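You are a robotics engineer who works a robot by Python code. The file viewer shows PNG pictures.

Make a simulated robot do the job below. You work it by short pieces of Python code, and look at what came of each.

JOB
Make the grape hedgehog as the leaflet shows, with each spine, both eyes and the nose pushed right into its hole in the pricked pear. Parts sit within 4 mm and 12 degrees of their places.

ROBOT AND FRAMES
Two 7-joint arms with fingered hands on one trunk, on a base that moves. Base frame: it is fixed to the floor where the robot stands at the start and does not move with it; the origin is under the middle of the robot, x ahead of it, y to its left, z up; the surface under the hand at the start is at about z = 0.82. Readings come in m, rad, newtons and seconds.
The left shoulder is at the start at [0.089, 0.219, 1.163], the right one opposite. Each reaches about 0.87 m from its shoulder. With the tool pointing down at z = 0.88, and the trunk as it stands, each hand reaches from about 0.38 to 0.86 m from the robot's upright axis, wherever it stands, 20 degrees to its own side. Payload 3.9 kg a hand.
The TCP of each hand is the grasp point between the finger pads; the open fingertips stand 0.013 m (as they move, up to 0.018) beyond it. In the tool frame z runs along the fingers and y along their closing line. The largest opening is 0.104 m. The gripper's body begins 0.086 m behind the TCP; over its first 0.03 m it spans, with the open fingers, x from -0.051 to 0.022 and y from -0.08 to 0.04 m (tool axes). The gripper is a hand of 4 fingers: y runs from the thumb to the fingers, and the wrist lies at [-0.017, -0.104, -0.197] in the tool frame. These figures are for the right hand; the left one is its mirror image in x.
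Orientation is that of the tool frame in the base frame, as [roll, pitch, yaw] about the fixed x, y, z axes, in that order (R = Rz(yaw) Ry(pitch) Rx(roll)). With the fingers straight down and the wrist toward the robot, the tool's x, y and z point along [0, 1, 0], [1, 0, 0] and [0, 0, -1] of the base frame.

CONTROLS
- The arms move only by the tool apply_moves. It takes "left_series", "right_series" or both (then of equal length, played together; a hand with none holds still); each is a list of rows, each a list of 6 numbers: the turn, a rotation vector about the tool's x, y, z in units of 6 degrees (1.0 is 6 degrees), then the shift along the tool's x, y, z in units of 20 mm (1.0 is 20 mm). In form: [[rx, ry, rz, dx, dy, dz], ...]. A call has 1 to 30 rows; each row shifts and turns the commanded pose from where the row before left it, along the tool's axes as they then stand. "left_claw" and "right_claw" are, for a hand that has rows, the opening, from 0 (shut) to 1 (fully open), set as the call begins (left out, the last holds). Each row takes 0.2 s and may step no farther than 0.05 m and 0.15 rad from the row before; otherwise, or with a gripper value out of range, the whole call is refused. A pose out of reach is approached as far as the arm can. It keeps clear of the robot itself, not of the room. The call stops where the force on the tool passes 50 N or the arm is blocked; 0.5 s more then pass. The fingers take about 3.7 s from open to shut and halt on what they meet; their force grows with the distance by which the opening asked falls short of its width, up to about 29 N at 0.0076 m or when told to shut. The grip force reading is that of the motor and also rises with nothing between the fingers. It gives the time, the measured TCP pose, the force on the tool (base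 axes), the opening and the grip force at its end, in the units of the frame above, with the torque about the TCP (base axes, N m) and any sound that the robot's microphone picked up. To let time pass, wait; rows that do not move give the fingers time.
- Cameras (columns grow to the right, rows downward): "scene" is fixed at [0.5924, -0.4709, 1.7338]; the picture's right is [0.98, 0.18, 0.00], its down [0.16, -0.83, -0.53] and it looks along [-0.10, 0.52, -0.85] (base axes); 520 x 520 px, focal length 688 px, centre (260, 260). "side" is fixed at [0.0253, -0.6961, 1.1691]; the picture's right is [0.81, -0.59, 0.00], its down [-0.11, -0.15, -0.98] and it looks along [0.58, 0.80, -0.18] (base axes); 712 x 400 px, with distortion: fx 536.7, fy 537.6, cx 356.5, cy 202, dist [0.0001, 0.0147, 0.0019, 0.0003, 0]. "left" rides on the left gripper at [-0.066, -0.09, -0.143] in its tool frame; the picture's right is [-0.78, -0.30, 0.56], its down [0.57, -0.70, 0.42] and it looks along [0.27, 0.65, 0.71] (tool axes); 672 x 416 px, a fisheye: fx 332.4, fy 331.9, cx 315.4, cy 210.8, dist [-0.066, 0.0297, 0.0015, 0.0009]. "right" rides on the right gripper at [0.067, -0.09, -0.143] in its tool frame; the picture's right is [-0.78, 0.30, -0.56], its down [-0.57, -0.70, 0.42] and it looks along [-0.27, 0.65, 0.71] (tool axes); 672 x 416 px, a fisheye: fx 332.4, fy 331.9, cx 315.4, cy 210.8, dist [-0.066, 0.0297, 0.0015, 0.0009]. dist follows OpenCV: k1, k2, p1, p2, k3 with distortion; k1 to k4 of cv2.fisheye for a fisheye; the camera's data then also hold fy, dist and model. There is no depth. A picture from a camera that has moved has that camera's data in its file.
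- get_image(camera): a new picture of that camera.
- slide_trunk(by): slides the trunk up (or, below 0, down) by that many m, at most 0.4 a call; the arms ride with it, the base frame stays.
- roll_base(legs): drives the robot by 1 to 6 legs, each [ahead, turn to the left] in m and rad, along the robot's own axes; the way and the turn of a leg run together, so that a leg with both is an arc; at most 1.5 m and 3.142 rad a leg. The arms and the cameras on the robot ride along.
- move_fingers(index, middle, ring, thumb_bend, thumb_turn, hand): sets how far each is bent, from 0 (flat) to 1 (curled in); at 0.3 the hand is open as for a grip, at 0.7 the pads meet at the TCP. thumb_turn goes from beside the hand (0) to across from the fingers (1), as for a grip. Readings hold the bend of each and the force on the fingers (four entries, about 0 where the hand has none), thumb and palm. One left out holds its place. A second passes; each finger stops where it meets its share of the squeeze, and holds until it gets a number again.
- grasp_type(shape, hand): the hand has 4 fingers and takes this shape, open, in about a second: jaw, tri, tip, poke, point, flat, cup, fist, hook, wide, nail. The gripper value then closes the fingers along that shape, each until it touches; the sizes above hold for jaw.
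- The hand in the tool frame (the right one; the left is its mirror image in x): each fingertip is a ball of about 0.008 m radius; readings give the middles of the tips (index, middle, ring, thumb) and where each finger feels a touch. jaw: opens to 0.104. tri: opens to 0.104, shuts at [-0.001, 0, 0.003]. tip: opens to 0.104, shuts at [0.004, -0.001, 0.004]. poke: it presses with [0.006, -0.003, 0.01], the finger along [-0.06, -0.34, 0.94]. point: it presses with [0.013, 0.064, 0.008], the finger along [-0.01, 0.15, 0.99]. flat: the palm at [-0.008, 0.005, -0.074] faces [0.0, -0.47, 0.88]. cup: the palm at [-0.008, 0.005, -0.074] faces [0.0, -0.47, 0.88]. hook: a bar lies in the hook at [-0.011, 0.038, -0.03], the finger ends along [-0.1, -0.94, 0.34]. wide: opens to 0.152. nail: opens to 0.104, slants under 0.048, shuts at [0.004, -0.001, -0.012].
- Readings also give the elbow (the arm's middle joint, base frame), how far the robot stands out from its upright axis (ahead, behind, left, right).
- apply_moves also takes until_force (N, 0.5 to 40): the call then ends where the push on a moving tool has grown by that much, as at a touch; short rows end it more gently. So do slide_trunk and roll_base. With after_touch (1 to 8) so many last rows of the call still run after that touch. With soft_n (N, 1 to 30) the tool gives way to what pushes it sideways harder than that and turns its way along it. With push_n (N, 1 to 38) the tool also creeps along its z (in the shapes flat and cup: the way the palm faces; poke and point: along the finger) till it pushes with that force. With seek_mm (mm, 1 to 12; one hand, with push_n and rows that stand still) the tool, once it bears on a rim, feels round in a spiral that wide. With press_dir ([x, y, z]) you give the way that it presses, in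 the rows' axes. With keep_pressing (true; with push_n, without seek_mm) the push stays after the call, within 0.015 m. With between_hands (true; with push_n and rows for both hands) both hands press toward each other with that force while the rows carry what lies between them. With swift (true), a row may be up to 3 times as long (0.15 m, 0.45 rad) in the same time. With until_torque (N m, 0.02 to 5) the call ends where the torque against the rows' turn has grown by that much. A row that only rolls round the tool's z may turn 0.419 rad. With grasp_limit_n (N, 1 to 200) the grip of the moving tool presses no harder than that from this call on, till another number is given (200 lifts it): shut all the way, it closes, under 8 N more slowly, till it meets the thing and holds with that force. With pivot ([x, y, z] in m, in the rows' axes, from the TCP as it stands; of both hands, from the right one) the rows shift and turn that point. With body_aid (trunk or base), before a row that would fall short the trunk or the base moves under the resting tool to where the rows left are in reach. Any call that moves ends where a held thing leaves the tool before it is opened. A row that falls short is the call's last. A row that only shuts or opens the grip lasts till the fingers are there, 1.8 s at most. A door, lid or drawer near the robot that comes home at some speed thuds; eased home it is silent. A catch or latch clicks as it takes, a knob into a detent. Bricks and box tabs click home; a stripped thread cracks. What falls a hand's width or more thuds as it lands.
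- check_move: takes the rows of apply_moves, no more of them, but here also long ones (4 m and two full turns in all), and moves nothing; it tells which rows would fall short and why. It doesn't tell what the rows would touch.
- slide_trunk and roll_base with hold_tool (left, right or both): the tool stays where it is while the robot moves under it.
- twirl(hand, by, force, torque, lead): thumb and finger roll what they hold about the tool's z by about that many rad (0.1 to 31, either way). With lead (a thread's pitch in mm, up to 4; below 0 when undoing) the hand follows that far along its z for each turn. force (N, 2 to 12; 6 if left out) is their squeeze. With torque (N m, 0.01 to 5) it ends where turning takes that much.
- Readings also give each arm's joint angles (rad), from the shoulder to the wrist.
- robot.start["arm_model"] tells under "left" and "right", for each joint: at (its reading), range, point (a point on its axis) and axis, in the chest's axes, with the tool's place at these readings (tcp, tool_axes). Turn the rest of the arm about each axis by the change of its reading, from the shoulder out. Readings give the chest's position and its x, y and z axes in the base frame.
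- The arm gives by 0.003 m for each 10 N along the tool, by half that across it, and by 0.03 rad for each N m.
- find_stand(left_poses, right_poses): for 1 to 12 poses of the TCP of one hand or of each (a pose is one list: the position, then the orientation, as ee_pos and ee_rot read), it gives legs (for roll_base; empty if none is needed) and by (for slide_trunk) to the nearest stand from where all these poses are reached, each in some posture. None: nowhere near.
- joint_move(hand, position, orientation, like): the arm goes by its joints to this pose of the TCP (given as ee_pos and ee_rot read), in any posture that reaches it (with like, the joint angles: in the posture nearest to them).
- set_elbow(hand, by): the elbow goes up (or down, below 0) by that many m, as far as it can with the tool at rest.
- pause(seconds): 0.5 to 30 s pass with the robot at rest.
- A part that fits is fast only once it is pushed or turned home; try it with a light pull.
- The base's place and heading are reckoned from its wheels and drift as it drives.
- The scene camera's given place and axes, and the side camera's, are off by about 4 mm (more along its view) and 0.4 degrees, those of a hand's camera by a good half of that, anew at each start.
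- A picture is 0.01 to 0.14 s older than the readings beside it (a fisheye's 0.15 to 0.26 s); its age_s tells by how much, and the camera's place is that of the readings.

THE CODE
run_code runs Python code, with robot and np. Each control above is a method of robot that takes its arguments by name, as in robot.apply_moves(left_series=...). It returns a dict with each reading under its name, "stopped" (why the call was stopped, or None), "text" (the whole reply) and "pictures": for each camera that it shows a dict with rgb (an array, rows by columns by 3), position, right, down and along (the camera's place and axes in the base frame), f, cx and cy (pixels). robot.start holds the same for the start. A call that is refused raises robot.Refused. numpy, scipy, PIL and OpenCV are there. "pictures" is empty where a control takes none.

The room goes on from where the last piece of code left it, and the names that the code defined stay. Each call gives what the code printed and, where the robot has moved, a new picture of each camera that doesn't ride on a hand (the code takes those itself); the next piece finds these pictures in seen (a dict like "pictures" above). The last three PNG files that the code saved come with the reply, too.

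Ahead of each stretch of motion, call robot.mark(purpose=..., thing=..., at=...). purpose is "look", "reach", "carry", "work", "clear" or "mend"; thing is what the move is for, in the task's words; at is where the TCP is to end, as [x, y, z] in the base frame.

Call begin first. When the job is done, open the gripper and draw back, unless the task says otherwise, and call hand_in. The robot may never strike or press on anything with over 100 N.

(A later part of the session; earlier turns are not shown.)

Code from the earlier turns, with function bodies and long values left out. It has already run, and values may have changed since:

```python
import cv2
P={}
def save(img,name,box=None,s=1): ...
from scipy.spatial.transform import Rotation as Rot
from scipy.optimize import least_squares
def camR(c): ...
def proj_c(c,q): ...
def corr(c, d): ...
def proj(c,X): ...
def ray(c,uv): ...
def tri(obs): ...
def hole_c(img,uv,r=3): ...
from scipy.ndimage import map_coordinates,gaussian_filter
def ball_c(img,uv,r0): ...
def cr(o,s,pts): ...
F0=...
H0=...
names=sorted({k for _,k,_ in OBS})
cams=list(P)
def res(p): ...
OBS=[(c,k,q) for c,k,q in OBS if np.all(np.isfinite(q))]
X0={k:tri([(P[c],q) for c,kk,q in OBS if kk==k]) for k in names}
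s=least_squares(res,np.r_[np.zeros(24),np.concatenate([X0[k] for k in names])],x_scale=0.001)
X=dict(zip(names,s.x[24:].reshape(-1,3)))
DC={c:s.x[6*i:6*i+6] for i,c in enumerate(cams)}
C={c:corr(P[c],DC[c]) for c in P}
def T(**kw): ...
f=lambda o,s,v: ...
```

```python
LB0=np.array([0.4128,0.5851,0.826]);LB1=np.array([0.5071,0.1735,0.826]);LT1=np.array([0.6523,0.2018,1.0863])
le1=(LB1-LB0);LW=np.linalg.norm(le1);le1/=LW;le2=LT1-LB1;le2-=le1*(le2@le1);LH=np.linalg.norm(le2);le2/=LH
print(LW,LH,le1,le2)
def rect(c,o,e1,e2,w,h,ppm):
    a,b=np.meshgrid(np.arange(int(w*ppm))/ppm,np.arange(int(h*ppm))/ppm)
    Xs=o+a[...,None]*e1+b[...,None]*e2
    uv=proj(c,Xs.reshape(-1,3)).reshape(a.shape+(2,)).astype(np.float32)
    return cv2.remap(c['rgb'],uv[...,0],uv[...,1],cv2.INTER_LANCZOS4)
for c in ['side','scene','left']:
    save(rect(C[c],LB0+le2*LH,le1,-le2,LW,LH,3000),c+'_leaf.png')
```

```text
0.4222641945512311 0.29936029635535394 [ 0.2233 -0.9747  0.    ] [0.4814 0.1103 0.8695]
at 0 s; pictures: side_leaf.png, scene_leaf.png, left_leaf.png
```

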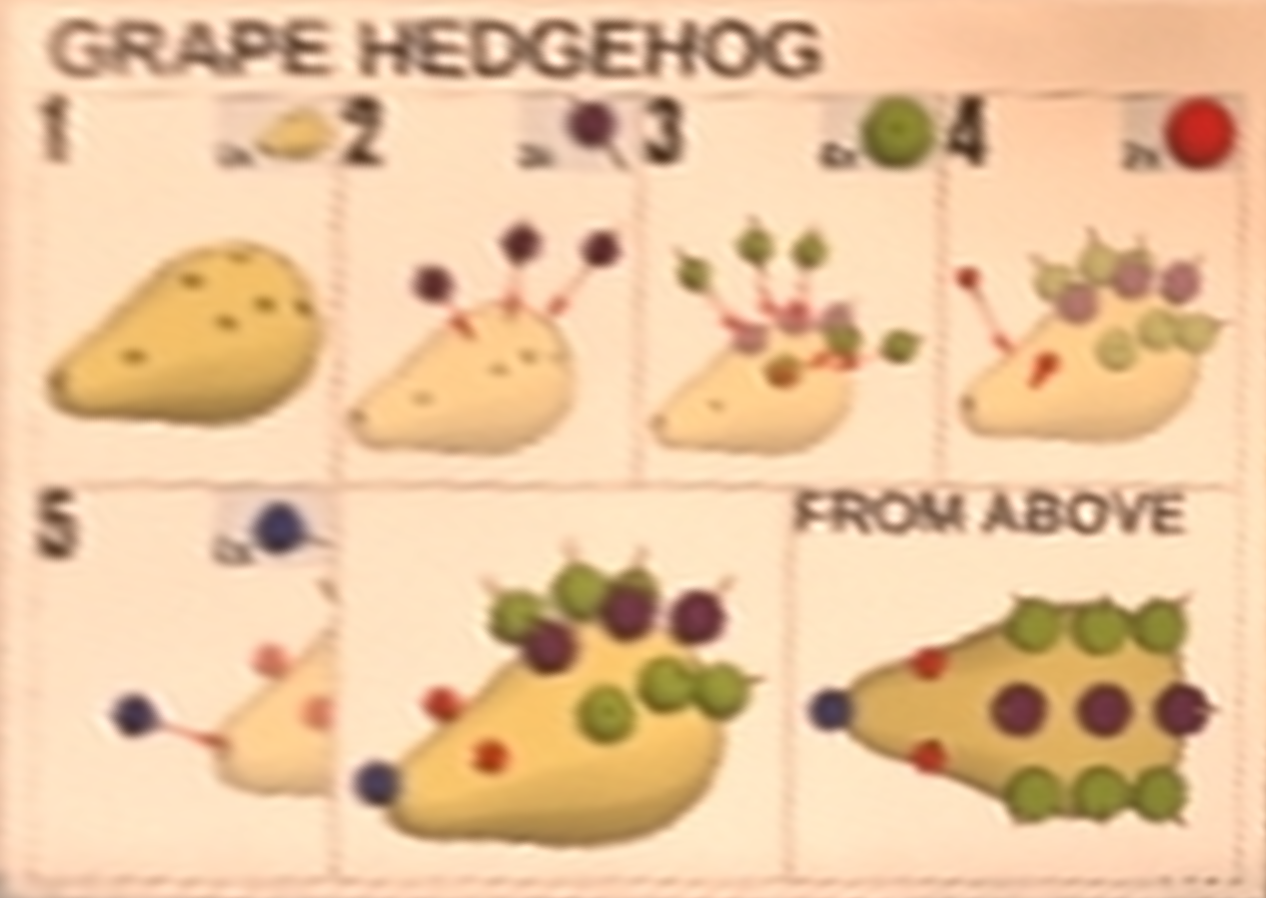

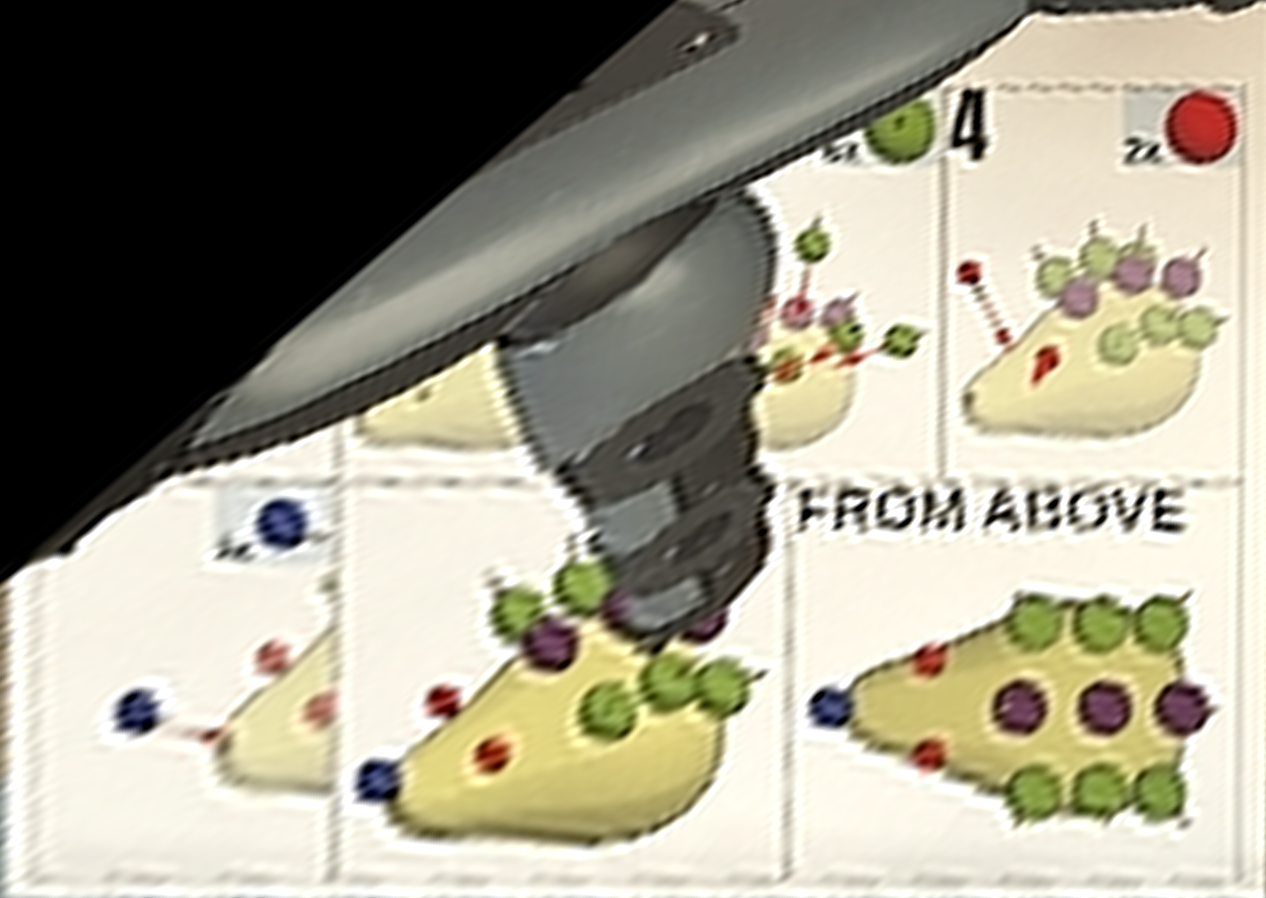

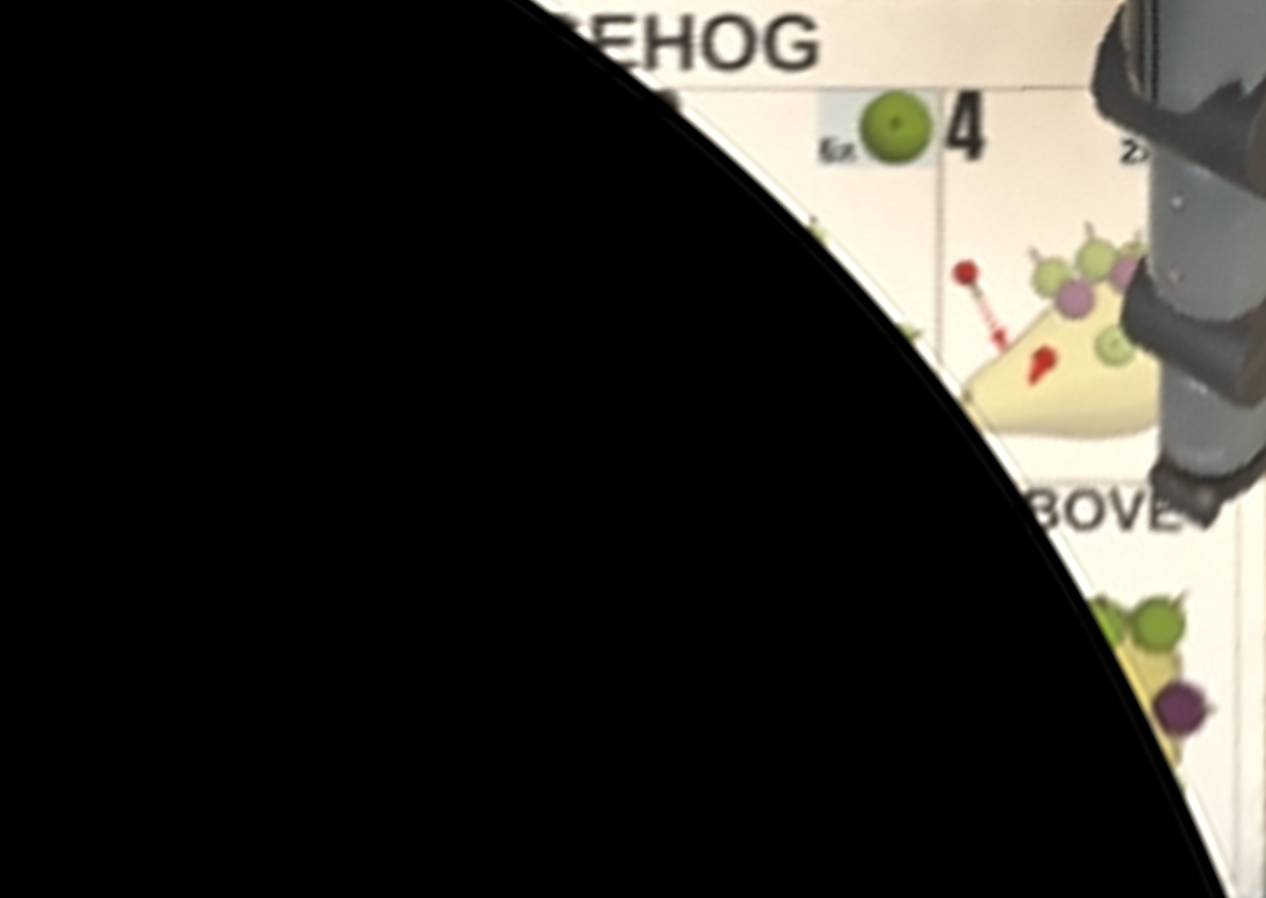

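```python
ea=np.mean([X['a3']-X['a0'],X['b3']-X['b0'],X['c3']-X['c0']],0);ea[2]=0;ea/=np.linalg.norm(ea)
eb2=np.mean([X[f'F{i}']-X[f'N{i}'] for i in range(3)]+[X['EF']-X['EN']],0);print(ea,eb2/np.linalg.norm(eb2))
d=X['M2']-(X['EF']+X['EN'])/2;d[2]=0;print(d/np.linalg.norm(d))
ez=np.array([0,0,1.]);eb=np.cross(ez,ea);RP=np.array([ea,eb,ez]).T
OP=np.array([X['M1'][0],X['M1'][1],0.8612])
HP={k:RP.T@(X[k]-OP)*1000 for k in names if k[0].isupper()}
for k in HP: print(k,HP[k])
for n,f_ in [('N0','F0'),('N1','F1'),('N2','F2'),('EN','EF')]:
    m=(HP[n]*[1,-1,1]+HP[f_])/2;HP[f_]=m;HP[n]=m*[1,-1,1]
for k in ['M0','M1','M2']: HP[k][1]=0
L=[ (0,'h',dict(NO=(58,383),EN=(133,356),N0=(227,322),N1=(264,304),N2=(303,307),M0=(191,280),M1=(238,257))),
(1,'h',dict(NO=(357,417),EN=(422,398),N0=(498,370),N1=(528,356),N2=(560,357))),(1,'x',dict(M0=(433,283),M1=(521,243),M2=(601,248))),
(2,'h',dict(NO=(658,423),EN=(716,405))),(2,'p',dict(M0=(749,338),M1=(795,316),M2=(838,319))),(2,'x',dict(F0=(692,273),F1=(755,246),F2=(809,249),N0=(783,371),N1=(843,338),N2=(899,346))),
(3,'h',dict(NO=(968,404))),(3,'x',dict(EF=(967,277),EN=(1046,364))),(3,'p',dict(M0=(1077,302),M1=(1131,277),M2=(1180,282),N0=(1116,350),N1=(1157,329),N2=(1195,332),F0=(1054,281),F1=(1099,263))),
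(4,'x',dict(NO=(133,715))),(4,'h',dict(NO=(222,745))),(4,'p',dict(EF=(270,661),EN=(319,714))),
(5,'p',dict(NO=(377,784),EF=(441,704),EN=(490,757),M0=(549,647),M1=(627,611),M2=(697,617),N0=(606,715),N1=(666,685),N2=(721,690),F0=(516,616),F1=(580,590))),
(5,'t',dict(F0=(489,582),F1=(570,542),F2=(643,549),M2=(733,578),N2=(763,678))),
(6,'p',dict(NO=(830,710),EF=(929,663),EN=(929,757),M0=(1019,710),M1=(1104,710),M2=(1181,710),F0=(1034,626),F1=(1100,627),F2=(1159,626),N0=(1034,795),N1=(1100,794),N2=(1159,795))),
(6,'t',dict(N2=(1188,823),F2=(1190,595),M2=(1218,709),N0=(1016,823),F0=(1015,596)))]
def dirs(p):
    D={}
    for i,k in enumerate(['M0','M1','M2','NO']): D[k]=np.array([np.sin(p[i]),0,np.cos(p[i])])
    for i,(n,f_) in enumerate([('N0','F0'),('N1','F1'),('N2','F2'),('EN','EF')]):
        a,b=p[4+2*i:6+2*i];D[f_]=np.array([np.sin(a),np.cos(a)*np.sin(b),np.cos(a)*np.cos(b)]);D[n]=D[f_]*[1,-1,1]
    return D
def lres(p,show=False):
    D=dirs(p);az,el=p[12:14];H=dict(HP);H['NO']=np.array([p[14],0,p[15]]);so=p[16:19];tl=p[19];ex=p[20:24];pan=p[24:].reshape(7,3)
    r=np.array([np.cos(az),-np.sin(az),0]);fw=np.array([np.sin(az)*np.cos(el),np.cos(az)*np.cos(el),-np.sin(el)]);dn=np.cross(fw,r)
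    out=[]
    for i,t,pts in L:
        for k,uv in pts.items():
            s0=so[2] if k=='NO' else so[1] if k[0]=='E' else so[0]
            q=H[k]+D[k]*{'h':0,'p':s0,'t':s0+tl,'x':s0+ex[min(max(i-1,0),3)]}[t]
            w=np.array([q@r,q@dn]) if i<6 else np.array([q[0],-q[1]])
            e=w*pan[i,0]+pan[i,1:]-uv;out+=list(e/(3 if t=='t' else 1.2))
            if show and np.abs(e).max()>2: print(i,t,k,e)
    out+=[(ex[3]-ex[2])/10,(so[2]-7)/1.5,(so[1]-5)/1.5]
    return np.array(out)
p0=np.r_[-.3,.2,.7,-1,-.3,.7,.1,.7,.6,.7,-.3,.6,.4,.6,-84,5,9,5,7,18,35,35,35,35,np.array([[2.5,240,330],[2.1,510,380],[1.9,790,390],[2.2,1130,360],[3,480,680],[3,620,720],[3,1100,710]]).ravel()]
sl=least_squares(lres,p0);lres(sl.x,True);sd=np.sqrt(np.diag(np.linalg.inv(sl.jac.T@sl.jac)))
print(np.degrees(sl.x[:14]),'\n',np.degrees(sd[:14]));print(sl.x[14:24],sd[14:24],sl.x[24:].reshape(7,3),np.sqrt(np.mean(sl.fun**2)))
DP=dirs(sl.x);HP['NO']=np.array([sl.x[14],0,sl.x[15]])
for k in DP: print(k,HP[k],DP[k],np.degrees(np.arccos(DP[k][2])))
```

```text
[ 0.2224 -0.975   0.    ] [0.9749 0.2222 0.0146]
[ 0.2174 -0.9761  0.    ]
EF [-57.796   12.8493  14.9639]
EN [-57.604  -12.4323  14.6484]
F0 [-19.8799  23.2142  25.2172]
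F1 [-1.0782 22.2449 27.3612]
F2 [15.3024 23.0156 19.8423]
M0 [-23.4134   0.0615  33.1222]
M1 [ 0.      0.     34.4422]
M2 [20.9187 -0.1898 25.2162]
N0 [-19.5924 -23.1432  24.5056]
N1 [ -1.2324 -22.0562  26.6639]
N2 [ 14.9594 -22.6896  19.211 ]
0 h N2 [-2.2633 -0.7308]
0 h M1 [2.595  1.7939]
2 h EN [-2.0504 -0.5461]
5 t F0 [-3.1151 -3.1121]
5 t F2 [-1.5219 -3.2435]
5 t M2 [-4.9561  0.1569]
6 t F2 [-3.9742  0.8165]
6 t M2 [-2.8714  1.1844]
[-26.5807   8.6997  45.2029 -51.8292 -20.6117  41.2613   6.4933  37.8437  33.2719  48.7447 -11.1835  38.7932  29.8164  38.5445] 
 [0.7783 0.8672 1.1425 0.7725 0.6409 0.8854 0.7499 0.8408 0.8731 0.9944 0.8835 0.9541 0.181  0.3302]
[-86.2456   4.8411   9.8249   5.5724   7.9836  16.2464  35.2792  33.4072  34.8603  35.3871] [0.4695 0.4003 0.3294 0.3465 0.5943 0.4043 0.816  0.6588 0.7505 1.2431] [[   2.4557  240.595   324.9456]
 [   2.0179  509.0915  371.83  ]
 [   1.8106  793.211   380.679 ]
 [   2.1371 1127.9406  353.627 ]
 [   3.0186  448.2391  677.0019]
 [   3.0725  622.9607  720.4239]
 [   2.9146 1100.2375  710.1844]] 0.7288926524441617
M0 [-23.4134   0.      33.1222] [-0.4475  0.      0.8943] 26.58072423491225
M1 [ 0.      0.     34.4422] [0.1513 0.     0.9885] 8.699678760030679
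M2 [20.9187  0.     25.2162] [0.7096 0.     0.7046] 45.20286795438389
NO [-86.2456   0.       4.8411] [-0.7862  0.      0.618 ] 51.82922177222372
F0 [-19.7361  23.1787  24.8614] [-0.352   0.6173  0.7036] 45.28412479614707
N0 [-19.7361 -23.1787  24.8614] [-0.352  -0.6173  0.7036] 45.28412479614707
F1 [-1.1553 22.1506 27.0125] [0.1131 0.6096 0.7846] 38.31432872391046
N1 [ -1.1553 -22.1506  27.0125] [ 0.1131 -0.6096  0.7846] 38.31432872391046
F2 [15.1309 22.8526 19.5267] [0.5486 0.6285 0.5513] 56.54222600569597
N2 [ 15.1309 -22.8526  19.5267] [ 0.5486 -0.6285  0.5513] 56.54222600569597
EF [-57.7     12.6408  14.8062] [-0.194   0.6146  0.7646] 40.127479771813626
EN [-57.7    -12.6408  14.8062] [-0.194  -0.6146  0.7646] 40.127479771813626
at 0 s; pictures: none, as the robot has not moved
```

```python
AM=robot.start['arm_model'];ST=robot.start
def pose(r,h='right'): return np.array(r[h+'_ee_pos'],float),Rot.from_euler('xyz',r[h+'_ee_rot']).as_matrix()
def rv(v): return Rot.from_rotvec(v).as_matrix()
def unit(v): v=np.array(v,float);return v/np.linalg.norm(v)
def rod(a,t):
    K=np.array([[0,-a[2],a[1]],[a[2],0,-a[0]],[-a[1],a[0],0]]);return np.eye(3)+np.sin(t)*K+(1-np.cos(t))*K@K
AMN={h:{k:np.array(v,float) for k,v in AM[h].items()} for h in AM}
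CH=np.array(ST['chest position'])
def fk(h,q,ch=None):
    m=AMN[h];R=np.eye(3);t=(CH if ch is None else ch).copy();pts=[];ax=[]
    for i in range(7):
        p=R@m['point'][i]+t;a=unit(R@m['axis'][i]);pts.append(p);ax.append(a)
        Q=rod(a,q[i]-m['at'][i]);R=Q@R;t=Q@(t-p)+p
    return R@m['tcp']+t,R@m['tool_axes'].T,np.array(pts),np.array(ax)
def ik(h,p,R,q0,ch=None,n=60):
    q=np.array(q0,float);lo,hi=AMN[h]['range'].T;mid=(lo+hi)/2
    for it in range(n):
        pp,RR,pts,ax=fk(h,q,ch);e=np.r_[p-pp,0.2*Rot.from_matrix(R@RR.T).as_rotvec()]
        J=np.r_[np.cross(ax,pp-pts).T,0.2*ax.T];Ji=J.T@np.linalg.inv(J@J.T+1e-4*np.eye(6))
        g=-((q-mid)/((hi-lo)/2))**5*0.1*(it<n-15)
        dq=Ji@e+(np.eye(7)-Ji@J)@g;dq*=min(1,0.3/np.abs(dq).max());q=np.clip(q+dq,lo+.02,hi-.02)
    return q,np.linalg.norm(e),np.minimum(q-lo,hi-q).min()
for h in ['left','right']:
    print(fk(h,ST[h+'_joint angles'])[:2],pose(ST,h))
from scipy.interpolate import CubicSpline
from scipy.spatial.transform import Slerp
def rows_from(poses):
    out=[]
    for (p0,R0),(p1,R1) in zip(poses[:-1],poses[1:]):
        out.append([float(x) for x in np.r_[Rot.from_matrix(R0.T@R1).as_rotvec()/np.radians(6),R0.T@(p1-p0)/0.02]])
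    return out
def path(p0,R0,p1,R1,ctrl=(),v=0.03,w=0.12,nmin=2,rot_span=(0,1)):
    # Bezier through control points, eased
    cp=np.array([p0,*ctrl,p1],float);rvv=Rot.from_matrix(R0.T@R1).as_rotvec()
    def bz(t):
        c=cp.copy()
        while len(c)>1: c=(1-t)*c[:-1]+t*c[1:]
        return c[0]
    for n in range(nmin,200):
        t=np.linspace(0,1,n+1);s=0.5*t+0.5*(3*t**2-2*t**3)
        sr=np.clip((s-rot_span[0])/(rot_span[1]-rot_span[0]),0,1)
        ps=[bz(x) for x in s]
        if np.linalg.norm(np.diff(ps,axis=0),axis=1).max()<=v and np.diff(sr).max()*np.linalg.norm(rvv)<=w: break
    return [(p,R0@rv(rvv*x)) for p,x in zip(ps,sr)]
S={'r':ST}
def show(r,h='right'):
    print('t',r['time_s'],'stop',r['stopped'],'pos',r[h+'_ee_pos'],'rot',r[h+'_ee_rot'],'F',r[h+'_force'],'w',r[h+'_grip_width'],'gf',r[h+'_finger_force'],'ff',r[h+'_finger forces'])
    for l in r['text'].split('\n'):
        if not any(l.startswith(k) for k in ['time_s','left_','right_','trunk travel','robot x','stands out','chest ']) or 'touch' in l or 'mean' in l: print('  |',l)
def run(poses,h='right',claw=None,quiet=False,**kw):
    rows=rows_from(poses)
    for i in range(0,len(rows),30):
        a={h+'_series':rows[i:i+30]}
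        if claw is not None and i==0: a[h+'_claw']=claw
        r=robot.apply_moves(**a,**kw);S['r']=r
        if r['stopped']: break
    if not quiet or r['stopped']: show(r,h)
    return r
def cur(h='right'): return pose(S['r'],h)
def chk(poses,h='right'):
    if len(poses)>31: poses=[poses[i] for i in np.linspace(0,len(poses)-1,31).round().astype(int)]
    return robot.check_move(**{h+'_series':rows_from(poses)})['text']
RD=np.array([[0,1,0],[1,0,0],[0,0,-1.]])
HW={k:OP+RP@HP[k]/1000 for k in HP};DW={k:RP@DP[k] for k in DP}
def Rtool(dout,psi,tilt=0):
    # tool z = -dout (before tilt); psi turns the pinch line about dout, from the pear's cross direction; tilt about tool y
    z=-unit(dout);y=unit(np.cross(z,-ea));y=rod(-z,np.radians(psi))@y;x=np.cross(y,z)
    return np.array([x,y,z]).T@rv([0,np.radians(tilt),0])
print(Rtool(ez,0))
q0=ST['right_joint angles']
for k in HW:
    o=[]
    for psi in range(-90,136,15):
        q,e,m=ik('right',HW[k]+DW[k]*0.025,Rtool(DW[k],psi),q0)
        o.append(f'{psi}:{m:.2f}' if e<2e-3 else f'{psi}:--')
    print(k,' '.join(o))
```

```text
(array([0.5974, 0.1037, 1.1744]), array([[ 0.0015,  1.    , -0.0022],
       [ 1.    , -0.0015,  0.0009],
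       [ 0.0009, -0.0022, -1.    ]])) (array([0.5979, 0.1045, 1.1754]), array([[ 0.0008,  1.    ,  0.0006],
       [ 1.    , -0.0008,  0.001 ],
       [ 0.001 ,  0.0006, -1.    ]]))
(array([ 0.5074, -0.3235,  1.1342]), array([[ 0.0008,  1.    , -0.0003],
       [ 1.    , -0.0008,  0.0029],
       [ 0.0029, -0.0003, -1.    ]])) (array([ 0.5067, -0.3239,  1.1338]), array([[ 0.0038,  1.    ,  0.0006],
       [ 1.    , -0.0038,  0.004 ],
       [ 0.004 ,  0.0006, -1.    ]]))
[[-0.2224  0.975   0.    ]
 [ 0.975   0.2224  0.    ]
 [ 0.      0.     -1.    ]]
EF -90:-- -75:-- -60:-- -45:-- -30:-- -15:-- 0:-- 15:-- 30:-- 45:-- 60:-- 75:-- 90:-- 105:-- 120:-- 135:--
EN -90:-- -75:0.06 -60:0.11 -45:0.18 -30:0.27 -15:0.39 0:0.53 15:0.66 30:0.60 45:0.55 60:0.53 75:0.52 90:0.53 105:0.58 120:0.66 135:0.75
F0 -90:-- -75:-- -60:-- -45:-- -30:-- -15:-- 0:-- 15:-- 30:-- 45:-- 60:-- 75:-- 90:-- 105:-- 120:-- 135:--
F1 -90:-- -75:-- -60:-- -45:-- -30:0.33 -15:0.42 0:0.49 15:0.54 30:0.53 45:-- 60:-- 75:-- 90:-- 105:-- 120:-- 135:--
F2 -90:-- -75:-- -60:-- -45:-- -30:-- -15:0.35 0:0.49 15:0.54 30:0.55 45:-- 60:-- 75:-- 90:-- 105:-- 120:-- 135:--
M0 -90:-- -75:0.04 -60:0.11 -45:0.15 -30:0.22 -15:0.32 0:0.43 15:0.54 30:0.63 45:0.69 60:0.70 75:0.66 90:0.58 105:0.46 120:0.28 135:--
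M1 -90:0.26 -75:0.27 -60:0.31 -45:0.39 -30:0.50 -15:0.63 0:0.62 15:0.62 30:0.66 45:0.72 60:0.83 75:0.88 90:0.72 105:0.55 120:0.39 135:0.23
M2 -90:0.49 -75:0.56 -60:0.66 -45:0.65 -30:0.61 -15:0.61 0:0.63 15:0.68 30:0.78 45:0.92 60:0.91 75:0.71 90:0.52 105:0.34 120:0.14 135:--
N0 -90:-- -75:0.07 -60:0.14 -45:0.20 -30:0.23 -15:0.32 0:0.42 15:0.54 30:0.55 45:0.49 60:0.46 75:0.44 90:0.46 105:0.50 120:0.57 135:0.66
N1 -90:0.05 -75:0.15 -60:0.27 -45:0.41 -30:0.55 -15:0.50 0:0.48 15:0.46 30:0.45 45:0.44 60:0.42 75:0.41 90:0.43 105:0.49 120:0.55 135:0.61
N2 -90:0.47 -75:0.46 -60:0.48 -45:0.52 -30:0.57 -15:0.64 0:0.70 15:0.76 30:0.80 45:0.83 60:0.86 75:0.85 90:0.85 105:0.78 120:0.64 135:0.68
NO -90:-- -75:-- -60:-- -45:-- -30:-- -15:0.05 0:0.18 15:0.26 30:0.32 45:0.33 60:0.29 75:0.18 90:-- 105:-- 120:-- 135:--
at 0 s; pictures: none, as the robot has not moved
```

```python
def onz(c,uv,z):
    d=ray(c,uv)[0];return c['position']+d*(z-c['position'][2])/d[2]
print('table edge',[onz(C['scene'],uv,0.818) for uv in [(208,30),(209,250),(209,400)]])
print('base',[onz(C['scene'],(165,385),z) for z in (0.05,0.15,0.25)])
print('estop',onz(C['scene'],(122,356),.3))
robot.mark(purpose='reach',thing='purple grape spine',at=[float(x) for x in X['c0']])
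r=robot.grasp_type(shape='tip',hand='right');S['r']=r;print(r['text'])
def img(c): return robot.get_image(camera=c)['pictures'][c]
I={c:img(c) for c in ['side','right','scene']}
save(I['side']['rgb'],'s.png',(440,0,620,170),6);save(I['right']['rgb'],'r.png',s=2)
```

```text
table edge [array([0.2842, 0.6033, 0.818 ]), array([0.4013, 0.0961, 0.818 ]), array([ 0.4564, -0.1467,  0.818 ])]
base [array([0.2221, 0.1439, 0.05  ]), array([0.244 , 0.1074, 0.15  ]), array([0.2659, 0.0709, 0.25  ])]
estop [0.1635 0.1024 0.3   ]
time_s: 0.9
left_ee_pos: [0.5978, 0.1045, 1.1754]
left_ee_rot: [3.141, -0.001, 1.57]
left_force: [0.3, 1.0, -0.4]
left_wrist_torque: [-0.02, 0.02, 0.03]
left_grip_width: 0.1038
left_finger_force: 0.1
left_shape: jaw
left_bend: [0.3, 0.3, 0.3, 0.3, 0.98]
left_finger forces: [0.1, 0.0, 0.0, 0.1, 0.0, 0.0]
left_fingertips: [[-0.0121, 0.0586, 0.0027], [0.0112, 0.06, 0.0039], [0.0343, 0.0606, -0.0004], [0.0004, -0.0601, 0.0014]]
left_joint angles: [1.216, 0.67, -0.48, 1.854, 0.859, -1.976, 0.93]
left_elbow: [0.3529, 0.3294, 1.1209]
right_ee_pos: [0.5066, -0.3239, 1.1339]
right_ee_rot: [3.141, -0.004, 1.567]
right_force: [-1.0, 0.0, 0.2]
right_wrist_torque: [0.02, -0.01, 0.03]
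right_grip_width: 0.098
right_finger_force: 0.0
right_shape: tip
right_bend: [0.32, 0.9, 0.93, 0.3, 0.98]
right_finger forces: [0.1, 0.0, 0.1, 0.1, 0.1, 0.0]
right_fingertips: [[0.012, 0.0583, 0.0033], [-0.0111, -0.0031, -0.0412], [-0.0308, -0.0069, -0.0507], [-0.0001, -0.0601, 0.0008]]
right_joint angles: [0.824, 2.0, -0.464, 2.248, 1.688, -1.115, 0.761]
right_elbow: [0.0851, -0.4863, 1.2746]
trunk travel left (down, up): [-0.603, 0.337]
robot x, y, heading: [0.0032, -0.0038, 0.004]
stands out: [0.675, 0.235, 0.403, 0.566]
chest position: [0.0004, 0.0002, 1.1501]
chest axes: [[1.0, 0.0, -0.0001], [0.0, 1.0, 0.0001], [0.0001, -0.0001, 1.0]]
at 1 s; pictures: scene, side, s.png, r.png
```

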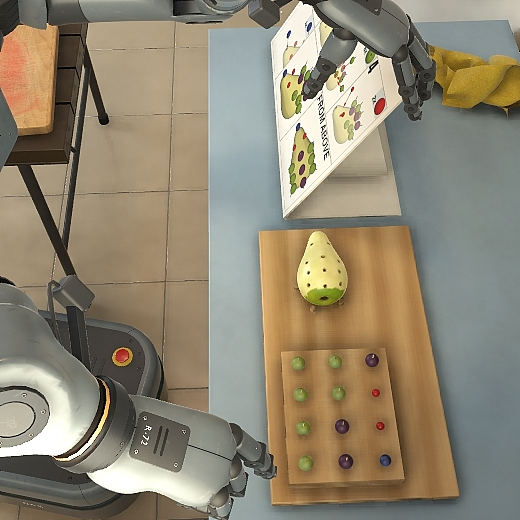

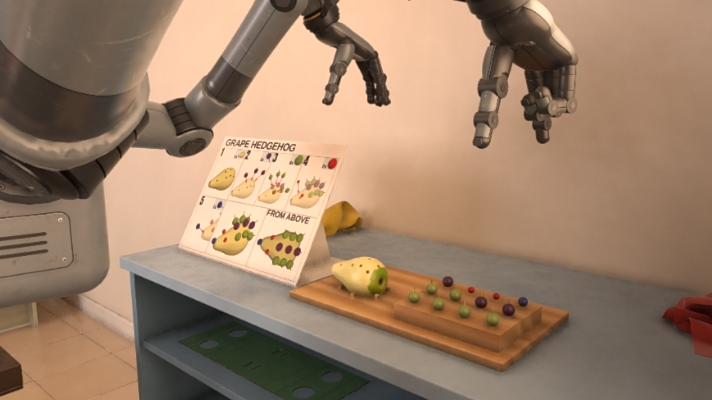

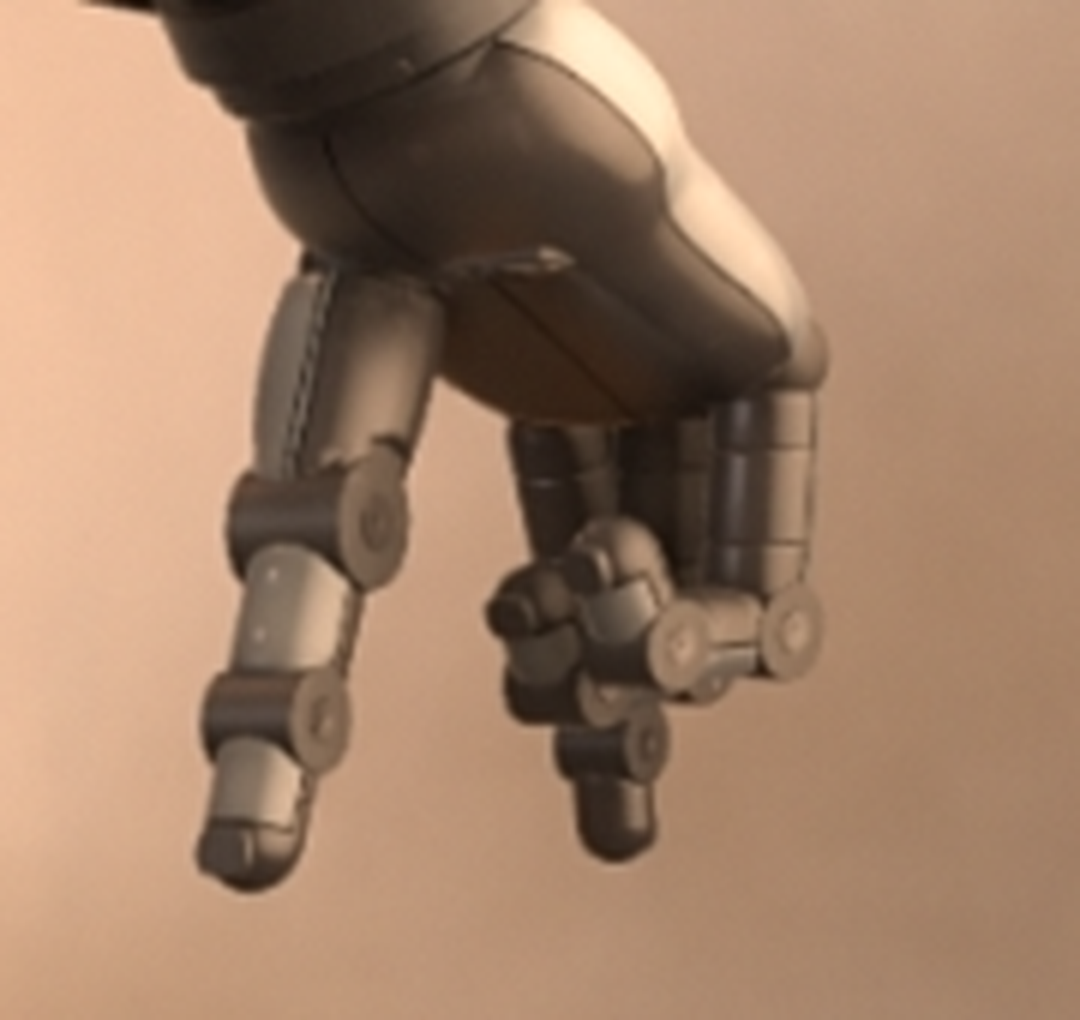

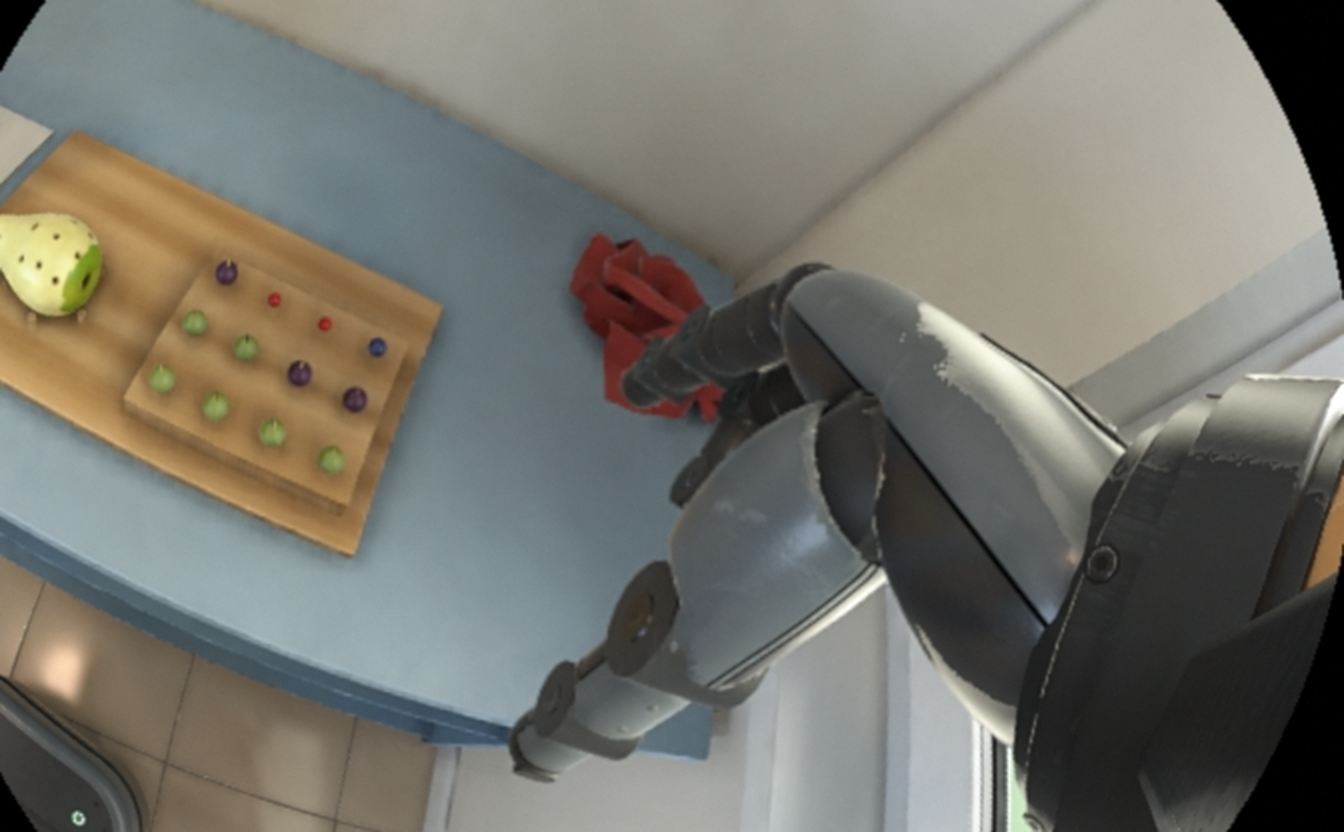

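```python
RAD={k:(0.007 if k=='NO' else 0.005 if k[0]=='E' else 0.009) for k in HW}
SO={k:RAD[k]+0.0007 for k in HW}
def seg_d(a0,a1,b0,b1):
    A=a0+np.linspace(0,1,12)[:,None]*(a1-a0);B=b0+np.linspace(0,1,6)[:,None]*(b1-b0)
    return np.linalg.norm(A[:,None]-B[None],axis=2).min()
def hand_caps(r,op=0.002):
    h=r+0.008+op
    return [(np.array([0,-h,.003]),np.array([0,-h-.007,-.02]),.0085),(np.array([.008,h-.001,.004]),np.array([.009,h+.006,-.018]),.008),
            (np.array([-.011,.008,-.021]),np.array([-.011,.033,-.024]),.0095),(np.array([-.033,.004,-.03]),np.array([-.035,.03,-.03]),.0095)]
def clearance(k,R,bt,placed,op=0.002):
    p=HW[k]+DW[k]*SO[k]-R@bt;m=1
    for a,b,r in hand_caps(RAD[k],op):
        a=p+R@a;b=p+R@b
        for j in placed:
            c=HW[j]+DW[j]*SO[j]
            m=min(m,seg_d(a,b,c,c)-r-RAD[j])
            if RAD[j]>.008: m=min(m,seg_d(a,b,c,c+DW[j]*.017)-r-.001)
    return m
bt=np.array([.004,0,.006]);Ms=['M0','M1','M2']
for k,pl in [('M1',[]),('M0',['M1']),('M2',['M1'])]+[(s_+a,Ms+[s_+b for b in bs]) for s_ in 'NF' for a,bs in [('1',''),('1','0'),('1','2'),('1','02'),('0',''),('0','1'),('2',''),('2','1')]]:
    print(k,pl[3:],' '.join(f'{psi}:{1000*clearance(k,Rtool(DW[k],psi),bt,pl):.1f}' for psi in range(-45,106,15)))
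def stand(ah,tu):
    return np.array([ah*np.cos(tu/2),ah*np.sin(tu/2),0]),rod(ez,tu)
for leg in [(0.06,0),(0,0.22),(0.04,0.22),(0.07,0.22)]:
    t,Q=stand(*leg);print(leg)
    for k in ['EF','F0','F1','F2','N0','N1','N2']:
        o=[]
        for psi in range(-30,91,15):
            q,e,m=ik('right',Q.T@(HW[k]+DW[k]*0.04-t),Q.T@Rtool(DW[k],psi),q0)
            o.append(f'{psi}:{m:.2f}/{q[3]:.1f}' if e<2e-3 else f'{psi}:--')
        print('  ',k,' '.join(o))
```

```text
M1 [] -45:1000.0 -30:1000.0 -15:1000.0 0:1000.0 15:1000.0 30:1000.0 45:1000.0 60:1000.0 75:1000.0 90:1000.0 105:1000.0
M0 [] -45:9.6 -30:13.8 -15:17.7 0:15.6 15:11.4 30:7.2 45:3.2 60:0.1 75:-1.4 90:-0.8 105:1.8
M2 [] -45:9.2 -30:13.4 -15:17.5 0:14.7 15:10.6 30:6.4 45:2.5 60:-0.6 75:-2.0 90:-1.3 105:1.4
N1 [] -45:1.4 -30:-1.2 -15:-1.9 0:-0.4 15:2.8 30:6.8 45:8.8 60:11.1 75:13.1 90:9.9 105:8.1
N1 ['N0'] -45:1.4 -30:-1.2 -15:-1.9 0:-0.4 15:2.8 30:3.2 45:-1.2 60:-5.5 75:-8.6 90:-9.0 105:-6.3
N1 ['N2'] -45:1.4 -30:-1.2 -15:-1.9 0:-0.4 15:0.6 30:-3.8 45:-7.5 60:-9.2 75:-7.7 90:-4.1 105:0.2
N1 ['N0', 'N2'] -45:1.4 -30:-1.2 -15:-1.9 0:-0.4 15:0.6 30:-3.8 45:-7.5 60:-9.2 75:-8.6 90:-9.0 105:-6.3
N0 [] -45:8.1 -30:4.0 -15:0.8 0:-0.9 15:-0.4 30:2.2 45:6.0 60:10.3 75:14.6 90:16.0 105:12.5
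N0 ['N1'] -45:2.7 -30:4.0 -15:0.8 0:-0.9 15:-0.4 30:2.2 45:0.1 60:-3.9 75:-6.7 90:-7.2 105:-5.1
N2 [] -45:-0.9 -30:0.2 -15:3.0 0:6.9 15:9.5 30:11.3 45:14.3 60:15.9 75:11.5 90:7.1 105:3.1
N2 ['N1'] -45:-0.9 -30:0.2 -15:3.0 0:3.9 15:-0.2 30:-4.2 45:-7.1 60:-7.8 75:-5.8 90:-2.2 105:1.9
F1 [] -45:4.2 -30:0.5 -15:-1.9 0:-2.0 15:0.1 30:3.6 45:7.9 60:9.0 75:11.7 90:12.2 105:9.4
F1 ['F0'] -45:4.2 -30:0.5 -15:-1.9 0:-2.0 15:0.1 30:-0.7 45:-5.0 60:-8.4 75:-9.2 90:-6.7 105:-2.7
F1 ['F2'] -45:-1.1 -30:0.5 -15:-1.9 0:-2.0 15:0.1 30:3.6 45:2.1 60:-2.3 75:-6.4 90:-9.0 105:-8.6
F1 ['F0', 'F2'] -45:-1.1 -30:0.5 -15:-1.9 0:-2.0 15:0.1 30:-0.7 45:-5.0 60:-8.4 75:-9.2 90:-9.0 105:-8.6
F0 [] -45:0.0 -30:-1.4 -15:-0.5 0:2.4 15:6.4 30:9.5 45:11.3 60:14.4 75:16.0 90:11.7 105:7.4
F0 ['F1'] -45:0.0 -30:-1.4 -15:-0.5 0:2.4 15:4.5 30:0.3 45:-3.7 60:-6.6 75:-7.2 90:-5.2 105:-1.6
F2 [] -45:9.7 -30:8.5 -15:4.3 0:0.8 15:-1.0 30:-0.7 45:1.7 60:5.4 75:9.7 90:14.1 105:15.5
F2 ['F1'] -45:-1.6 -30:2.6 -15:4.3 0:0.8 15:-1.0 30:-0.7 45:1.7 60:-0.9 75:-4.7 90:-7.4 105:-7.7
(0.06, 0)
   EF -30:0.24/0.7 -15:0.34/0.9 0:0.42/1.0 15:0.47/1.0 30:0.48/0.9 45:0.45/0.8 60:-- 75:-- 90:--
   F0 -30:0.10/0.4 -15:0.28/0.7 0:0.34/0.8 15:0.37/0.8 30:0.36/0.6 45:-- 60:-- 75:-- 90:--
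   F1 -30:0.35/1.1 -15:0.44/1.2 0:0.51/1.3 15:0.56/1.3 30:0.57/1.2 45:0.55/1.1 60:0.46/0.9 75:0.30/0.5 90:--
   F2 -30:0.35/1.0 -15:0.45/1.2 0:0.54/1.2 15:0.61/1.2 30:0.63/1.2 45:0.61/1.1 60:0.53/0.9 75:0.38/0.6 90:--
   N0 -30:0.29/1.7 -15:0.30/1.8 0:0.33/1.9 15:0.41/2.0 30:0.39/2.1 45:0.32/2.2 60:0.27/2.2 75:0.25/2.3 90:0.25/2.3
   N1 -30:0.37/2.1 -15:0.32/2.2 0:0.28/2.2 15:0.25/2.3 30:0.24/2.3 45:0.22/2.3 60:0.21/2.3 75:0.18/2.3 90:0.19/2.3
   N2 -30:0.37/2.1 -15:0.44/2.1 0:0.27/2.0 15:0.07/2.0 30:-- 45:0.68/1.8 60:0.58/1.9 75:0.49/2.0 90:0.55/2.0
(0, 0.22)
   EF -30:0.23/0.8 -15:0.33/0.9 0:0.40/1.0 15:0.44/1.0 30:0.45/0.9 45:0.42/0.7 60:-- 75:-- 90:--
   F0 -30:0.19/0.6 -15:0.27/0.8 0:0.33/0.8 15:0.35/0.8 30:0.34/0.6 45:-- 60:-- 75:-- 90:--
   F1 -30:0.33/1.1 -15:0.41/1.2 0:0.49/1.2 15:0.54/1.2 30:0.55/1.2 45:0.51/1.0 60:0.42/0.8 75:-- 90:--
   F2 -30:0.32/0.9 -15:0.43/1.1 0:0.52/1.2 15:0.58/1.2 30:0.60/1.1 45:0.56/1.0 60:0.47/0.8 75:-- 90:--
   N0 -30:0.28/1.7 -15:0.27/1.8 0:0.33/2.0 15:0.42/2.1 30:0.35/2.2 45:0.29/2.2 60:0.25/2.3 75:0.23/2.3 90:0.24/2.3
   N1 -30:0.34/2.2 -15:0.29/2.2 0:0.26/2.2 15:0.25/2.3 30:0.25/2.3 45:0.25/2.3 60:0.24/2.3 75:0.21/2.3 90:0.20/2.3
   N2 -30:0.39/2.1 -15:0.30/2.0 0:0.06/2.0 15:-- 30:-- 45:0.73/1.8 60:0.46/2.1 75:0.49/2.0 90:0.58/1.9
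(0.04, 0.22)
   EF -30:0.27/1.1 -15:0.35/1.2 0:0.42/1.3 15:0.47/1.3 30:0.49/1.2 45:0.47/1.1 60:0.41/1.0 75:0.28/0.7 90:--
   F0 -30:0.22/1.1 -15:0.29/1.1 0:0.35/1.2 15:0.39/1.2 30:0.39/1.1 45:0.35/0.9 60:0.25/0.7 75:-- 90:--
   F1 -30:0.35/1.4 -15:0.43/1.5 0:0.51/1.5 15:0.56/1.5 30:0.59/1.4 45:0.57/1.3 60:0.50/1.2 75:0.38/1.0 90:0.21/0.7
   F2 -30:0.37/1.3 -15:0.47/1.4 0:0.56/1.4 15:0.63/1.4 30:0.66/1.4 45:0.64/1.3 60:0.56/1.2 75:0.44/1.0 90:0.26/0.7
   N0 -30:0.33/1.8 -15:0.32/1.9 0:0.33/2.0 15:0.37/2.1 30:0.28/2.2 45:0.20/2.3 60:0.15/2.4 75:0.12/2.4 90:0.13/2.4
   N1 -30:0.26/2.3 -15:0.20/2.3 0:0.17/2.3 15:0.15/2.4 30:0.15/2.4 45:0.15/2.4 60:0.15/2.4 75:0.12/2.4 90:0.08/2.4
   N2 -30:0.28/2.2 -15:0.18/2.2 0:0.09/2.1 15:0.03/2.0 30:0.02/2.0 45:-- 60:0.26/2.2 75:0.32/2.2 90:0.40/2.1
(0.07, 0.22)
   EF -30:0.30/1.3 -15:0.37/1.4 0:0.43/1.5 15:0.48/1.5 30:0.51/1.4 45:0.50/1.3 60:0.45/1.2 75:0.36/1.0 90:0.21/0.7
   F0 -30:0.25/1.3 -15:0.31/1.3 0:0.37/1.4 15:0.40/1.4 30:0.41/1.3 45:0.39/1.2 60:0.32/1.0 75:0.20/0.8 90:--
   F1 -30:0.37/1.5 -15:0.44/1.6 0:0.52/1.7 15:0.58/1.7 30:0.61/1.6 45:0.60/1.5 60:0.54/1.4 75:0.44/1.2 90:0.30/1.0
   F2 -30:0.41/1.5 -15:0.50/1.5 0:0.59/1.6 15:0.67/1.6 30:0.71/1.6 45:0.70/1.5 60:0.63/1.4 75:0.51/1.2 90:0.35/1.0
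   N0 -30:0.35/1.8 -15:0.37/1.9 0:0.35/2.1 15:0.34/2.2 30:0.24/2.3 45:0.15/2.4 60:0.09/2.4 75:0.06/2.5 90:0.05/2.5
   N1 -30:0.21/2.3 -15:0.15/2.4 0:0.11/2.4 15:0.08/2.4 30:0.07/2.4 45:0.08/2.4 60:0.09/2.4 75:0.07/2.4 90:--
   N2 -30:0.21/2.3 -15:0.16/2.2 0:0.11/2.2 15:0.09/2.1 30:-- 45:-- 60:0.17/2.3 75:0.22/2.3 90:0.29/2.2
at 1 s; pictures: none, as the robot has not moved
```

```python
print('foot',onz(C['scene'],(104,122),0))
print('leg pts',[onz(C['scene'],(74,272),z) for z in (0,0.1,0.2)],[onz(C['scene'],(25,168),z) for z in (0.5,0.6,0.7)])
print('corner',[onz(C['scene'],(70,150),z) for z in (0.6,0.7,0.8)])
for uv in [(165,385),(158,345),(140,325),(100,314),(60,312),(150,420),(90,505),(20,500)]: print(uv,onz(C['scene'],uv,0.2))
save(seen['scene']['rgb'],'b.png',(0,100,220,520),3)
```

```text
foot [-0.2344  1.0433  0.    ]
leg pts [array([-0.142,  0.455,  0.   ]), array([-0.0997,  0.4016,  0.1   ]), array([-0.0574,  0.3482,  0.2   ])] [array([-0.1328,  0.436 ,  0.5   ]), array([-0.0741,  0.3625,  0.6   ]), array([-0.0155,  0.289 ,  0.7   ])]
corner [array([0.0036, 0.4277, 0.6   ]), array([0.0554, 0.3485, 0.7   ]), array([0.1072, 0.2693, 0.8   ])]
(165, 385) [0.255  0.0892 0.2   ]
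(158, 345) [0.2118 0.1864 0.2   ]
(140, 325) [0.1537 0.231  0.2   ]
(100, 314) [0.0465 0.2424 0.2   ]
(60, 312) [-0.0541  0.2296  0.2   ]
(150, 420) [0.2428 0.0003 0.2   ]
(90, 505) [ 0.1659 -0.2054  0.2   ]
(20, 500) [ 0.0139 -0.223   0.2   ]
at 1 s; pictures: b.png
```

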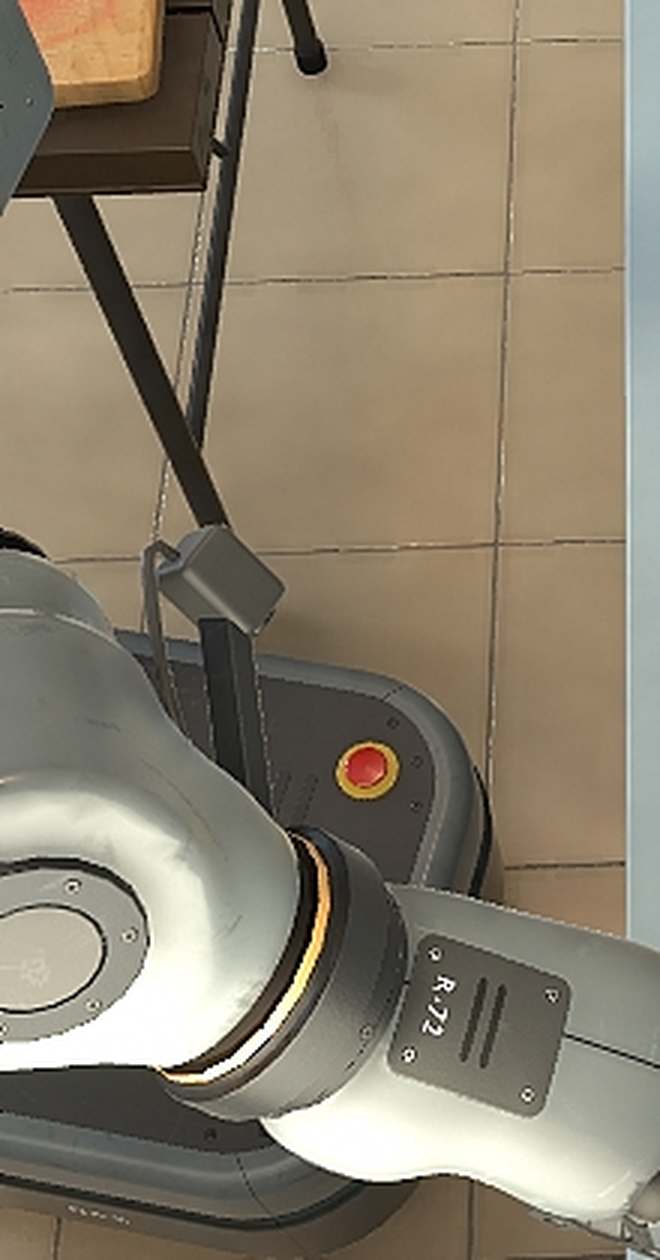

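```python
robot.mark(purpose='reach',thing='purple grape spine',at=[float(x) for x in X['b2']])
r=robot.roll_base(legs=[[0.015,0.22]]);S['r']=r;print(r['text'])
VIEWS=[]
def snap(c,tag=''):
    r=robot.get_image(camera=c);p=r['pictures'][c];p['cam']=c;p['tag']=tag
    if c in('left','right'):
        rr=r if c+'_ee_pos' in r else S['r']
        p['tool']=pose(rr,c);p['tips']=np.array(rr[c+'_fingertips'])
    VIEWS.append(p);return p
for c in ['left','right']:
    p=snap(c,'afterbase');save(p['rgb'],c[0]+'.png',s=2)
    tp,tR=p['tool'];print(tR.T@(p['position']-tp),camR(p)@tR)
print(robot.get_image(camera='right').keys())
```

```text
time_s: 2.4
left_ee_pos: [0.5752, 0.2321, 1.174]
left_ee_rot: [-3.141, 0.001, 1.791]
left_force: [-0.3, 0.1, 0.4]
left_wrist_torque: [-0.02, 0.06, -0.02]
left_grip_width: 0.1038
left_finger_force: 0.1
left_shape: jaw
left_bend: [0.3, 0.3, 0.3, 0.3, 0.98]
left_finger forces: [0.0, 0.0, 0.0, 0.0, 0.0, 0.0]
left_fingertips: [[-0.0121, 0.0586, 0.0027], [0.0112, 0.06, 0.0039], [0.0343, 0.0606, -0.0004], [0.0004, -0.0601, 0.0014]]
left_joint angles: [1.218, 0.67, -0.48, 1.854, 0.859, -1.976, 0.93]
left_elbow: [0.2936, 0.3978, 1.1239]
right_ee_pos: [0.5818, -0.2047, 1.1334]
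right_ee_rot: [-3.14, 0.0, 1.787]
right_force: [-0.5, -0.1, 0.2]
right_wrist_torque: [-0.01, 0.01, 0.0]
right_grip_width: 0.0981
right_finger_force: 0.1
right_shape: tip
right_bend: [0.32, 0.93, 0.95, 0.3, 0.98]
right_finger forces: [0.1, 0.0, 0.1, 0.1, 0.1, 0.0]
right_fingertips: [[0.012, 0.0583, 0.0033], [-0.0114, -0.003, -0.0447], [-0.0299, -0.0073, -0.0538], [-0.0001, -0.0601, 0.0008]]
right_joint angles: [0.824, 1.998, -0.464, 2.246, 1.688, -1.117, 0.759]
right_elbow: [0.2051, -0.4568, 1.2749]
trunk travel left (down, up): [-0.603, 0.337]
robot x, y, heading: [0.0131, -0.0008, 0.219]
stands out: [0.675, 0.244, 0.403, 0.565]
chest position: [0.0157, 0.0017, 1.1489]
chest axes: [[0.9761, 0.2173, -0.0007], [-0.2173, 0.9761, -0.0004], [0.0006, 0.0005, 1.0]]
[-0.0657 -0.0884 -0.1437] [[-0.7747 -0.2973  0.558 ]
 [ 0.5741 -0.7006  0.4238]
 [ 0.265   0.6487  0.7134]]
[ 0.0664 -0.0919 -0.1448] [[-0.7776  0.2953 -0.5551]
 [-0.5709 -0.7016  0.4265]
 [-0.2634  0.6485  0.7141]]
dict_keys(['stopped', 'text', 'taken', 'pictures'])
at 2 s; pictures: scene, side, l.png, r.png
```

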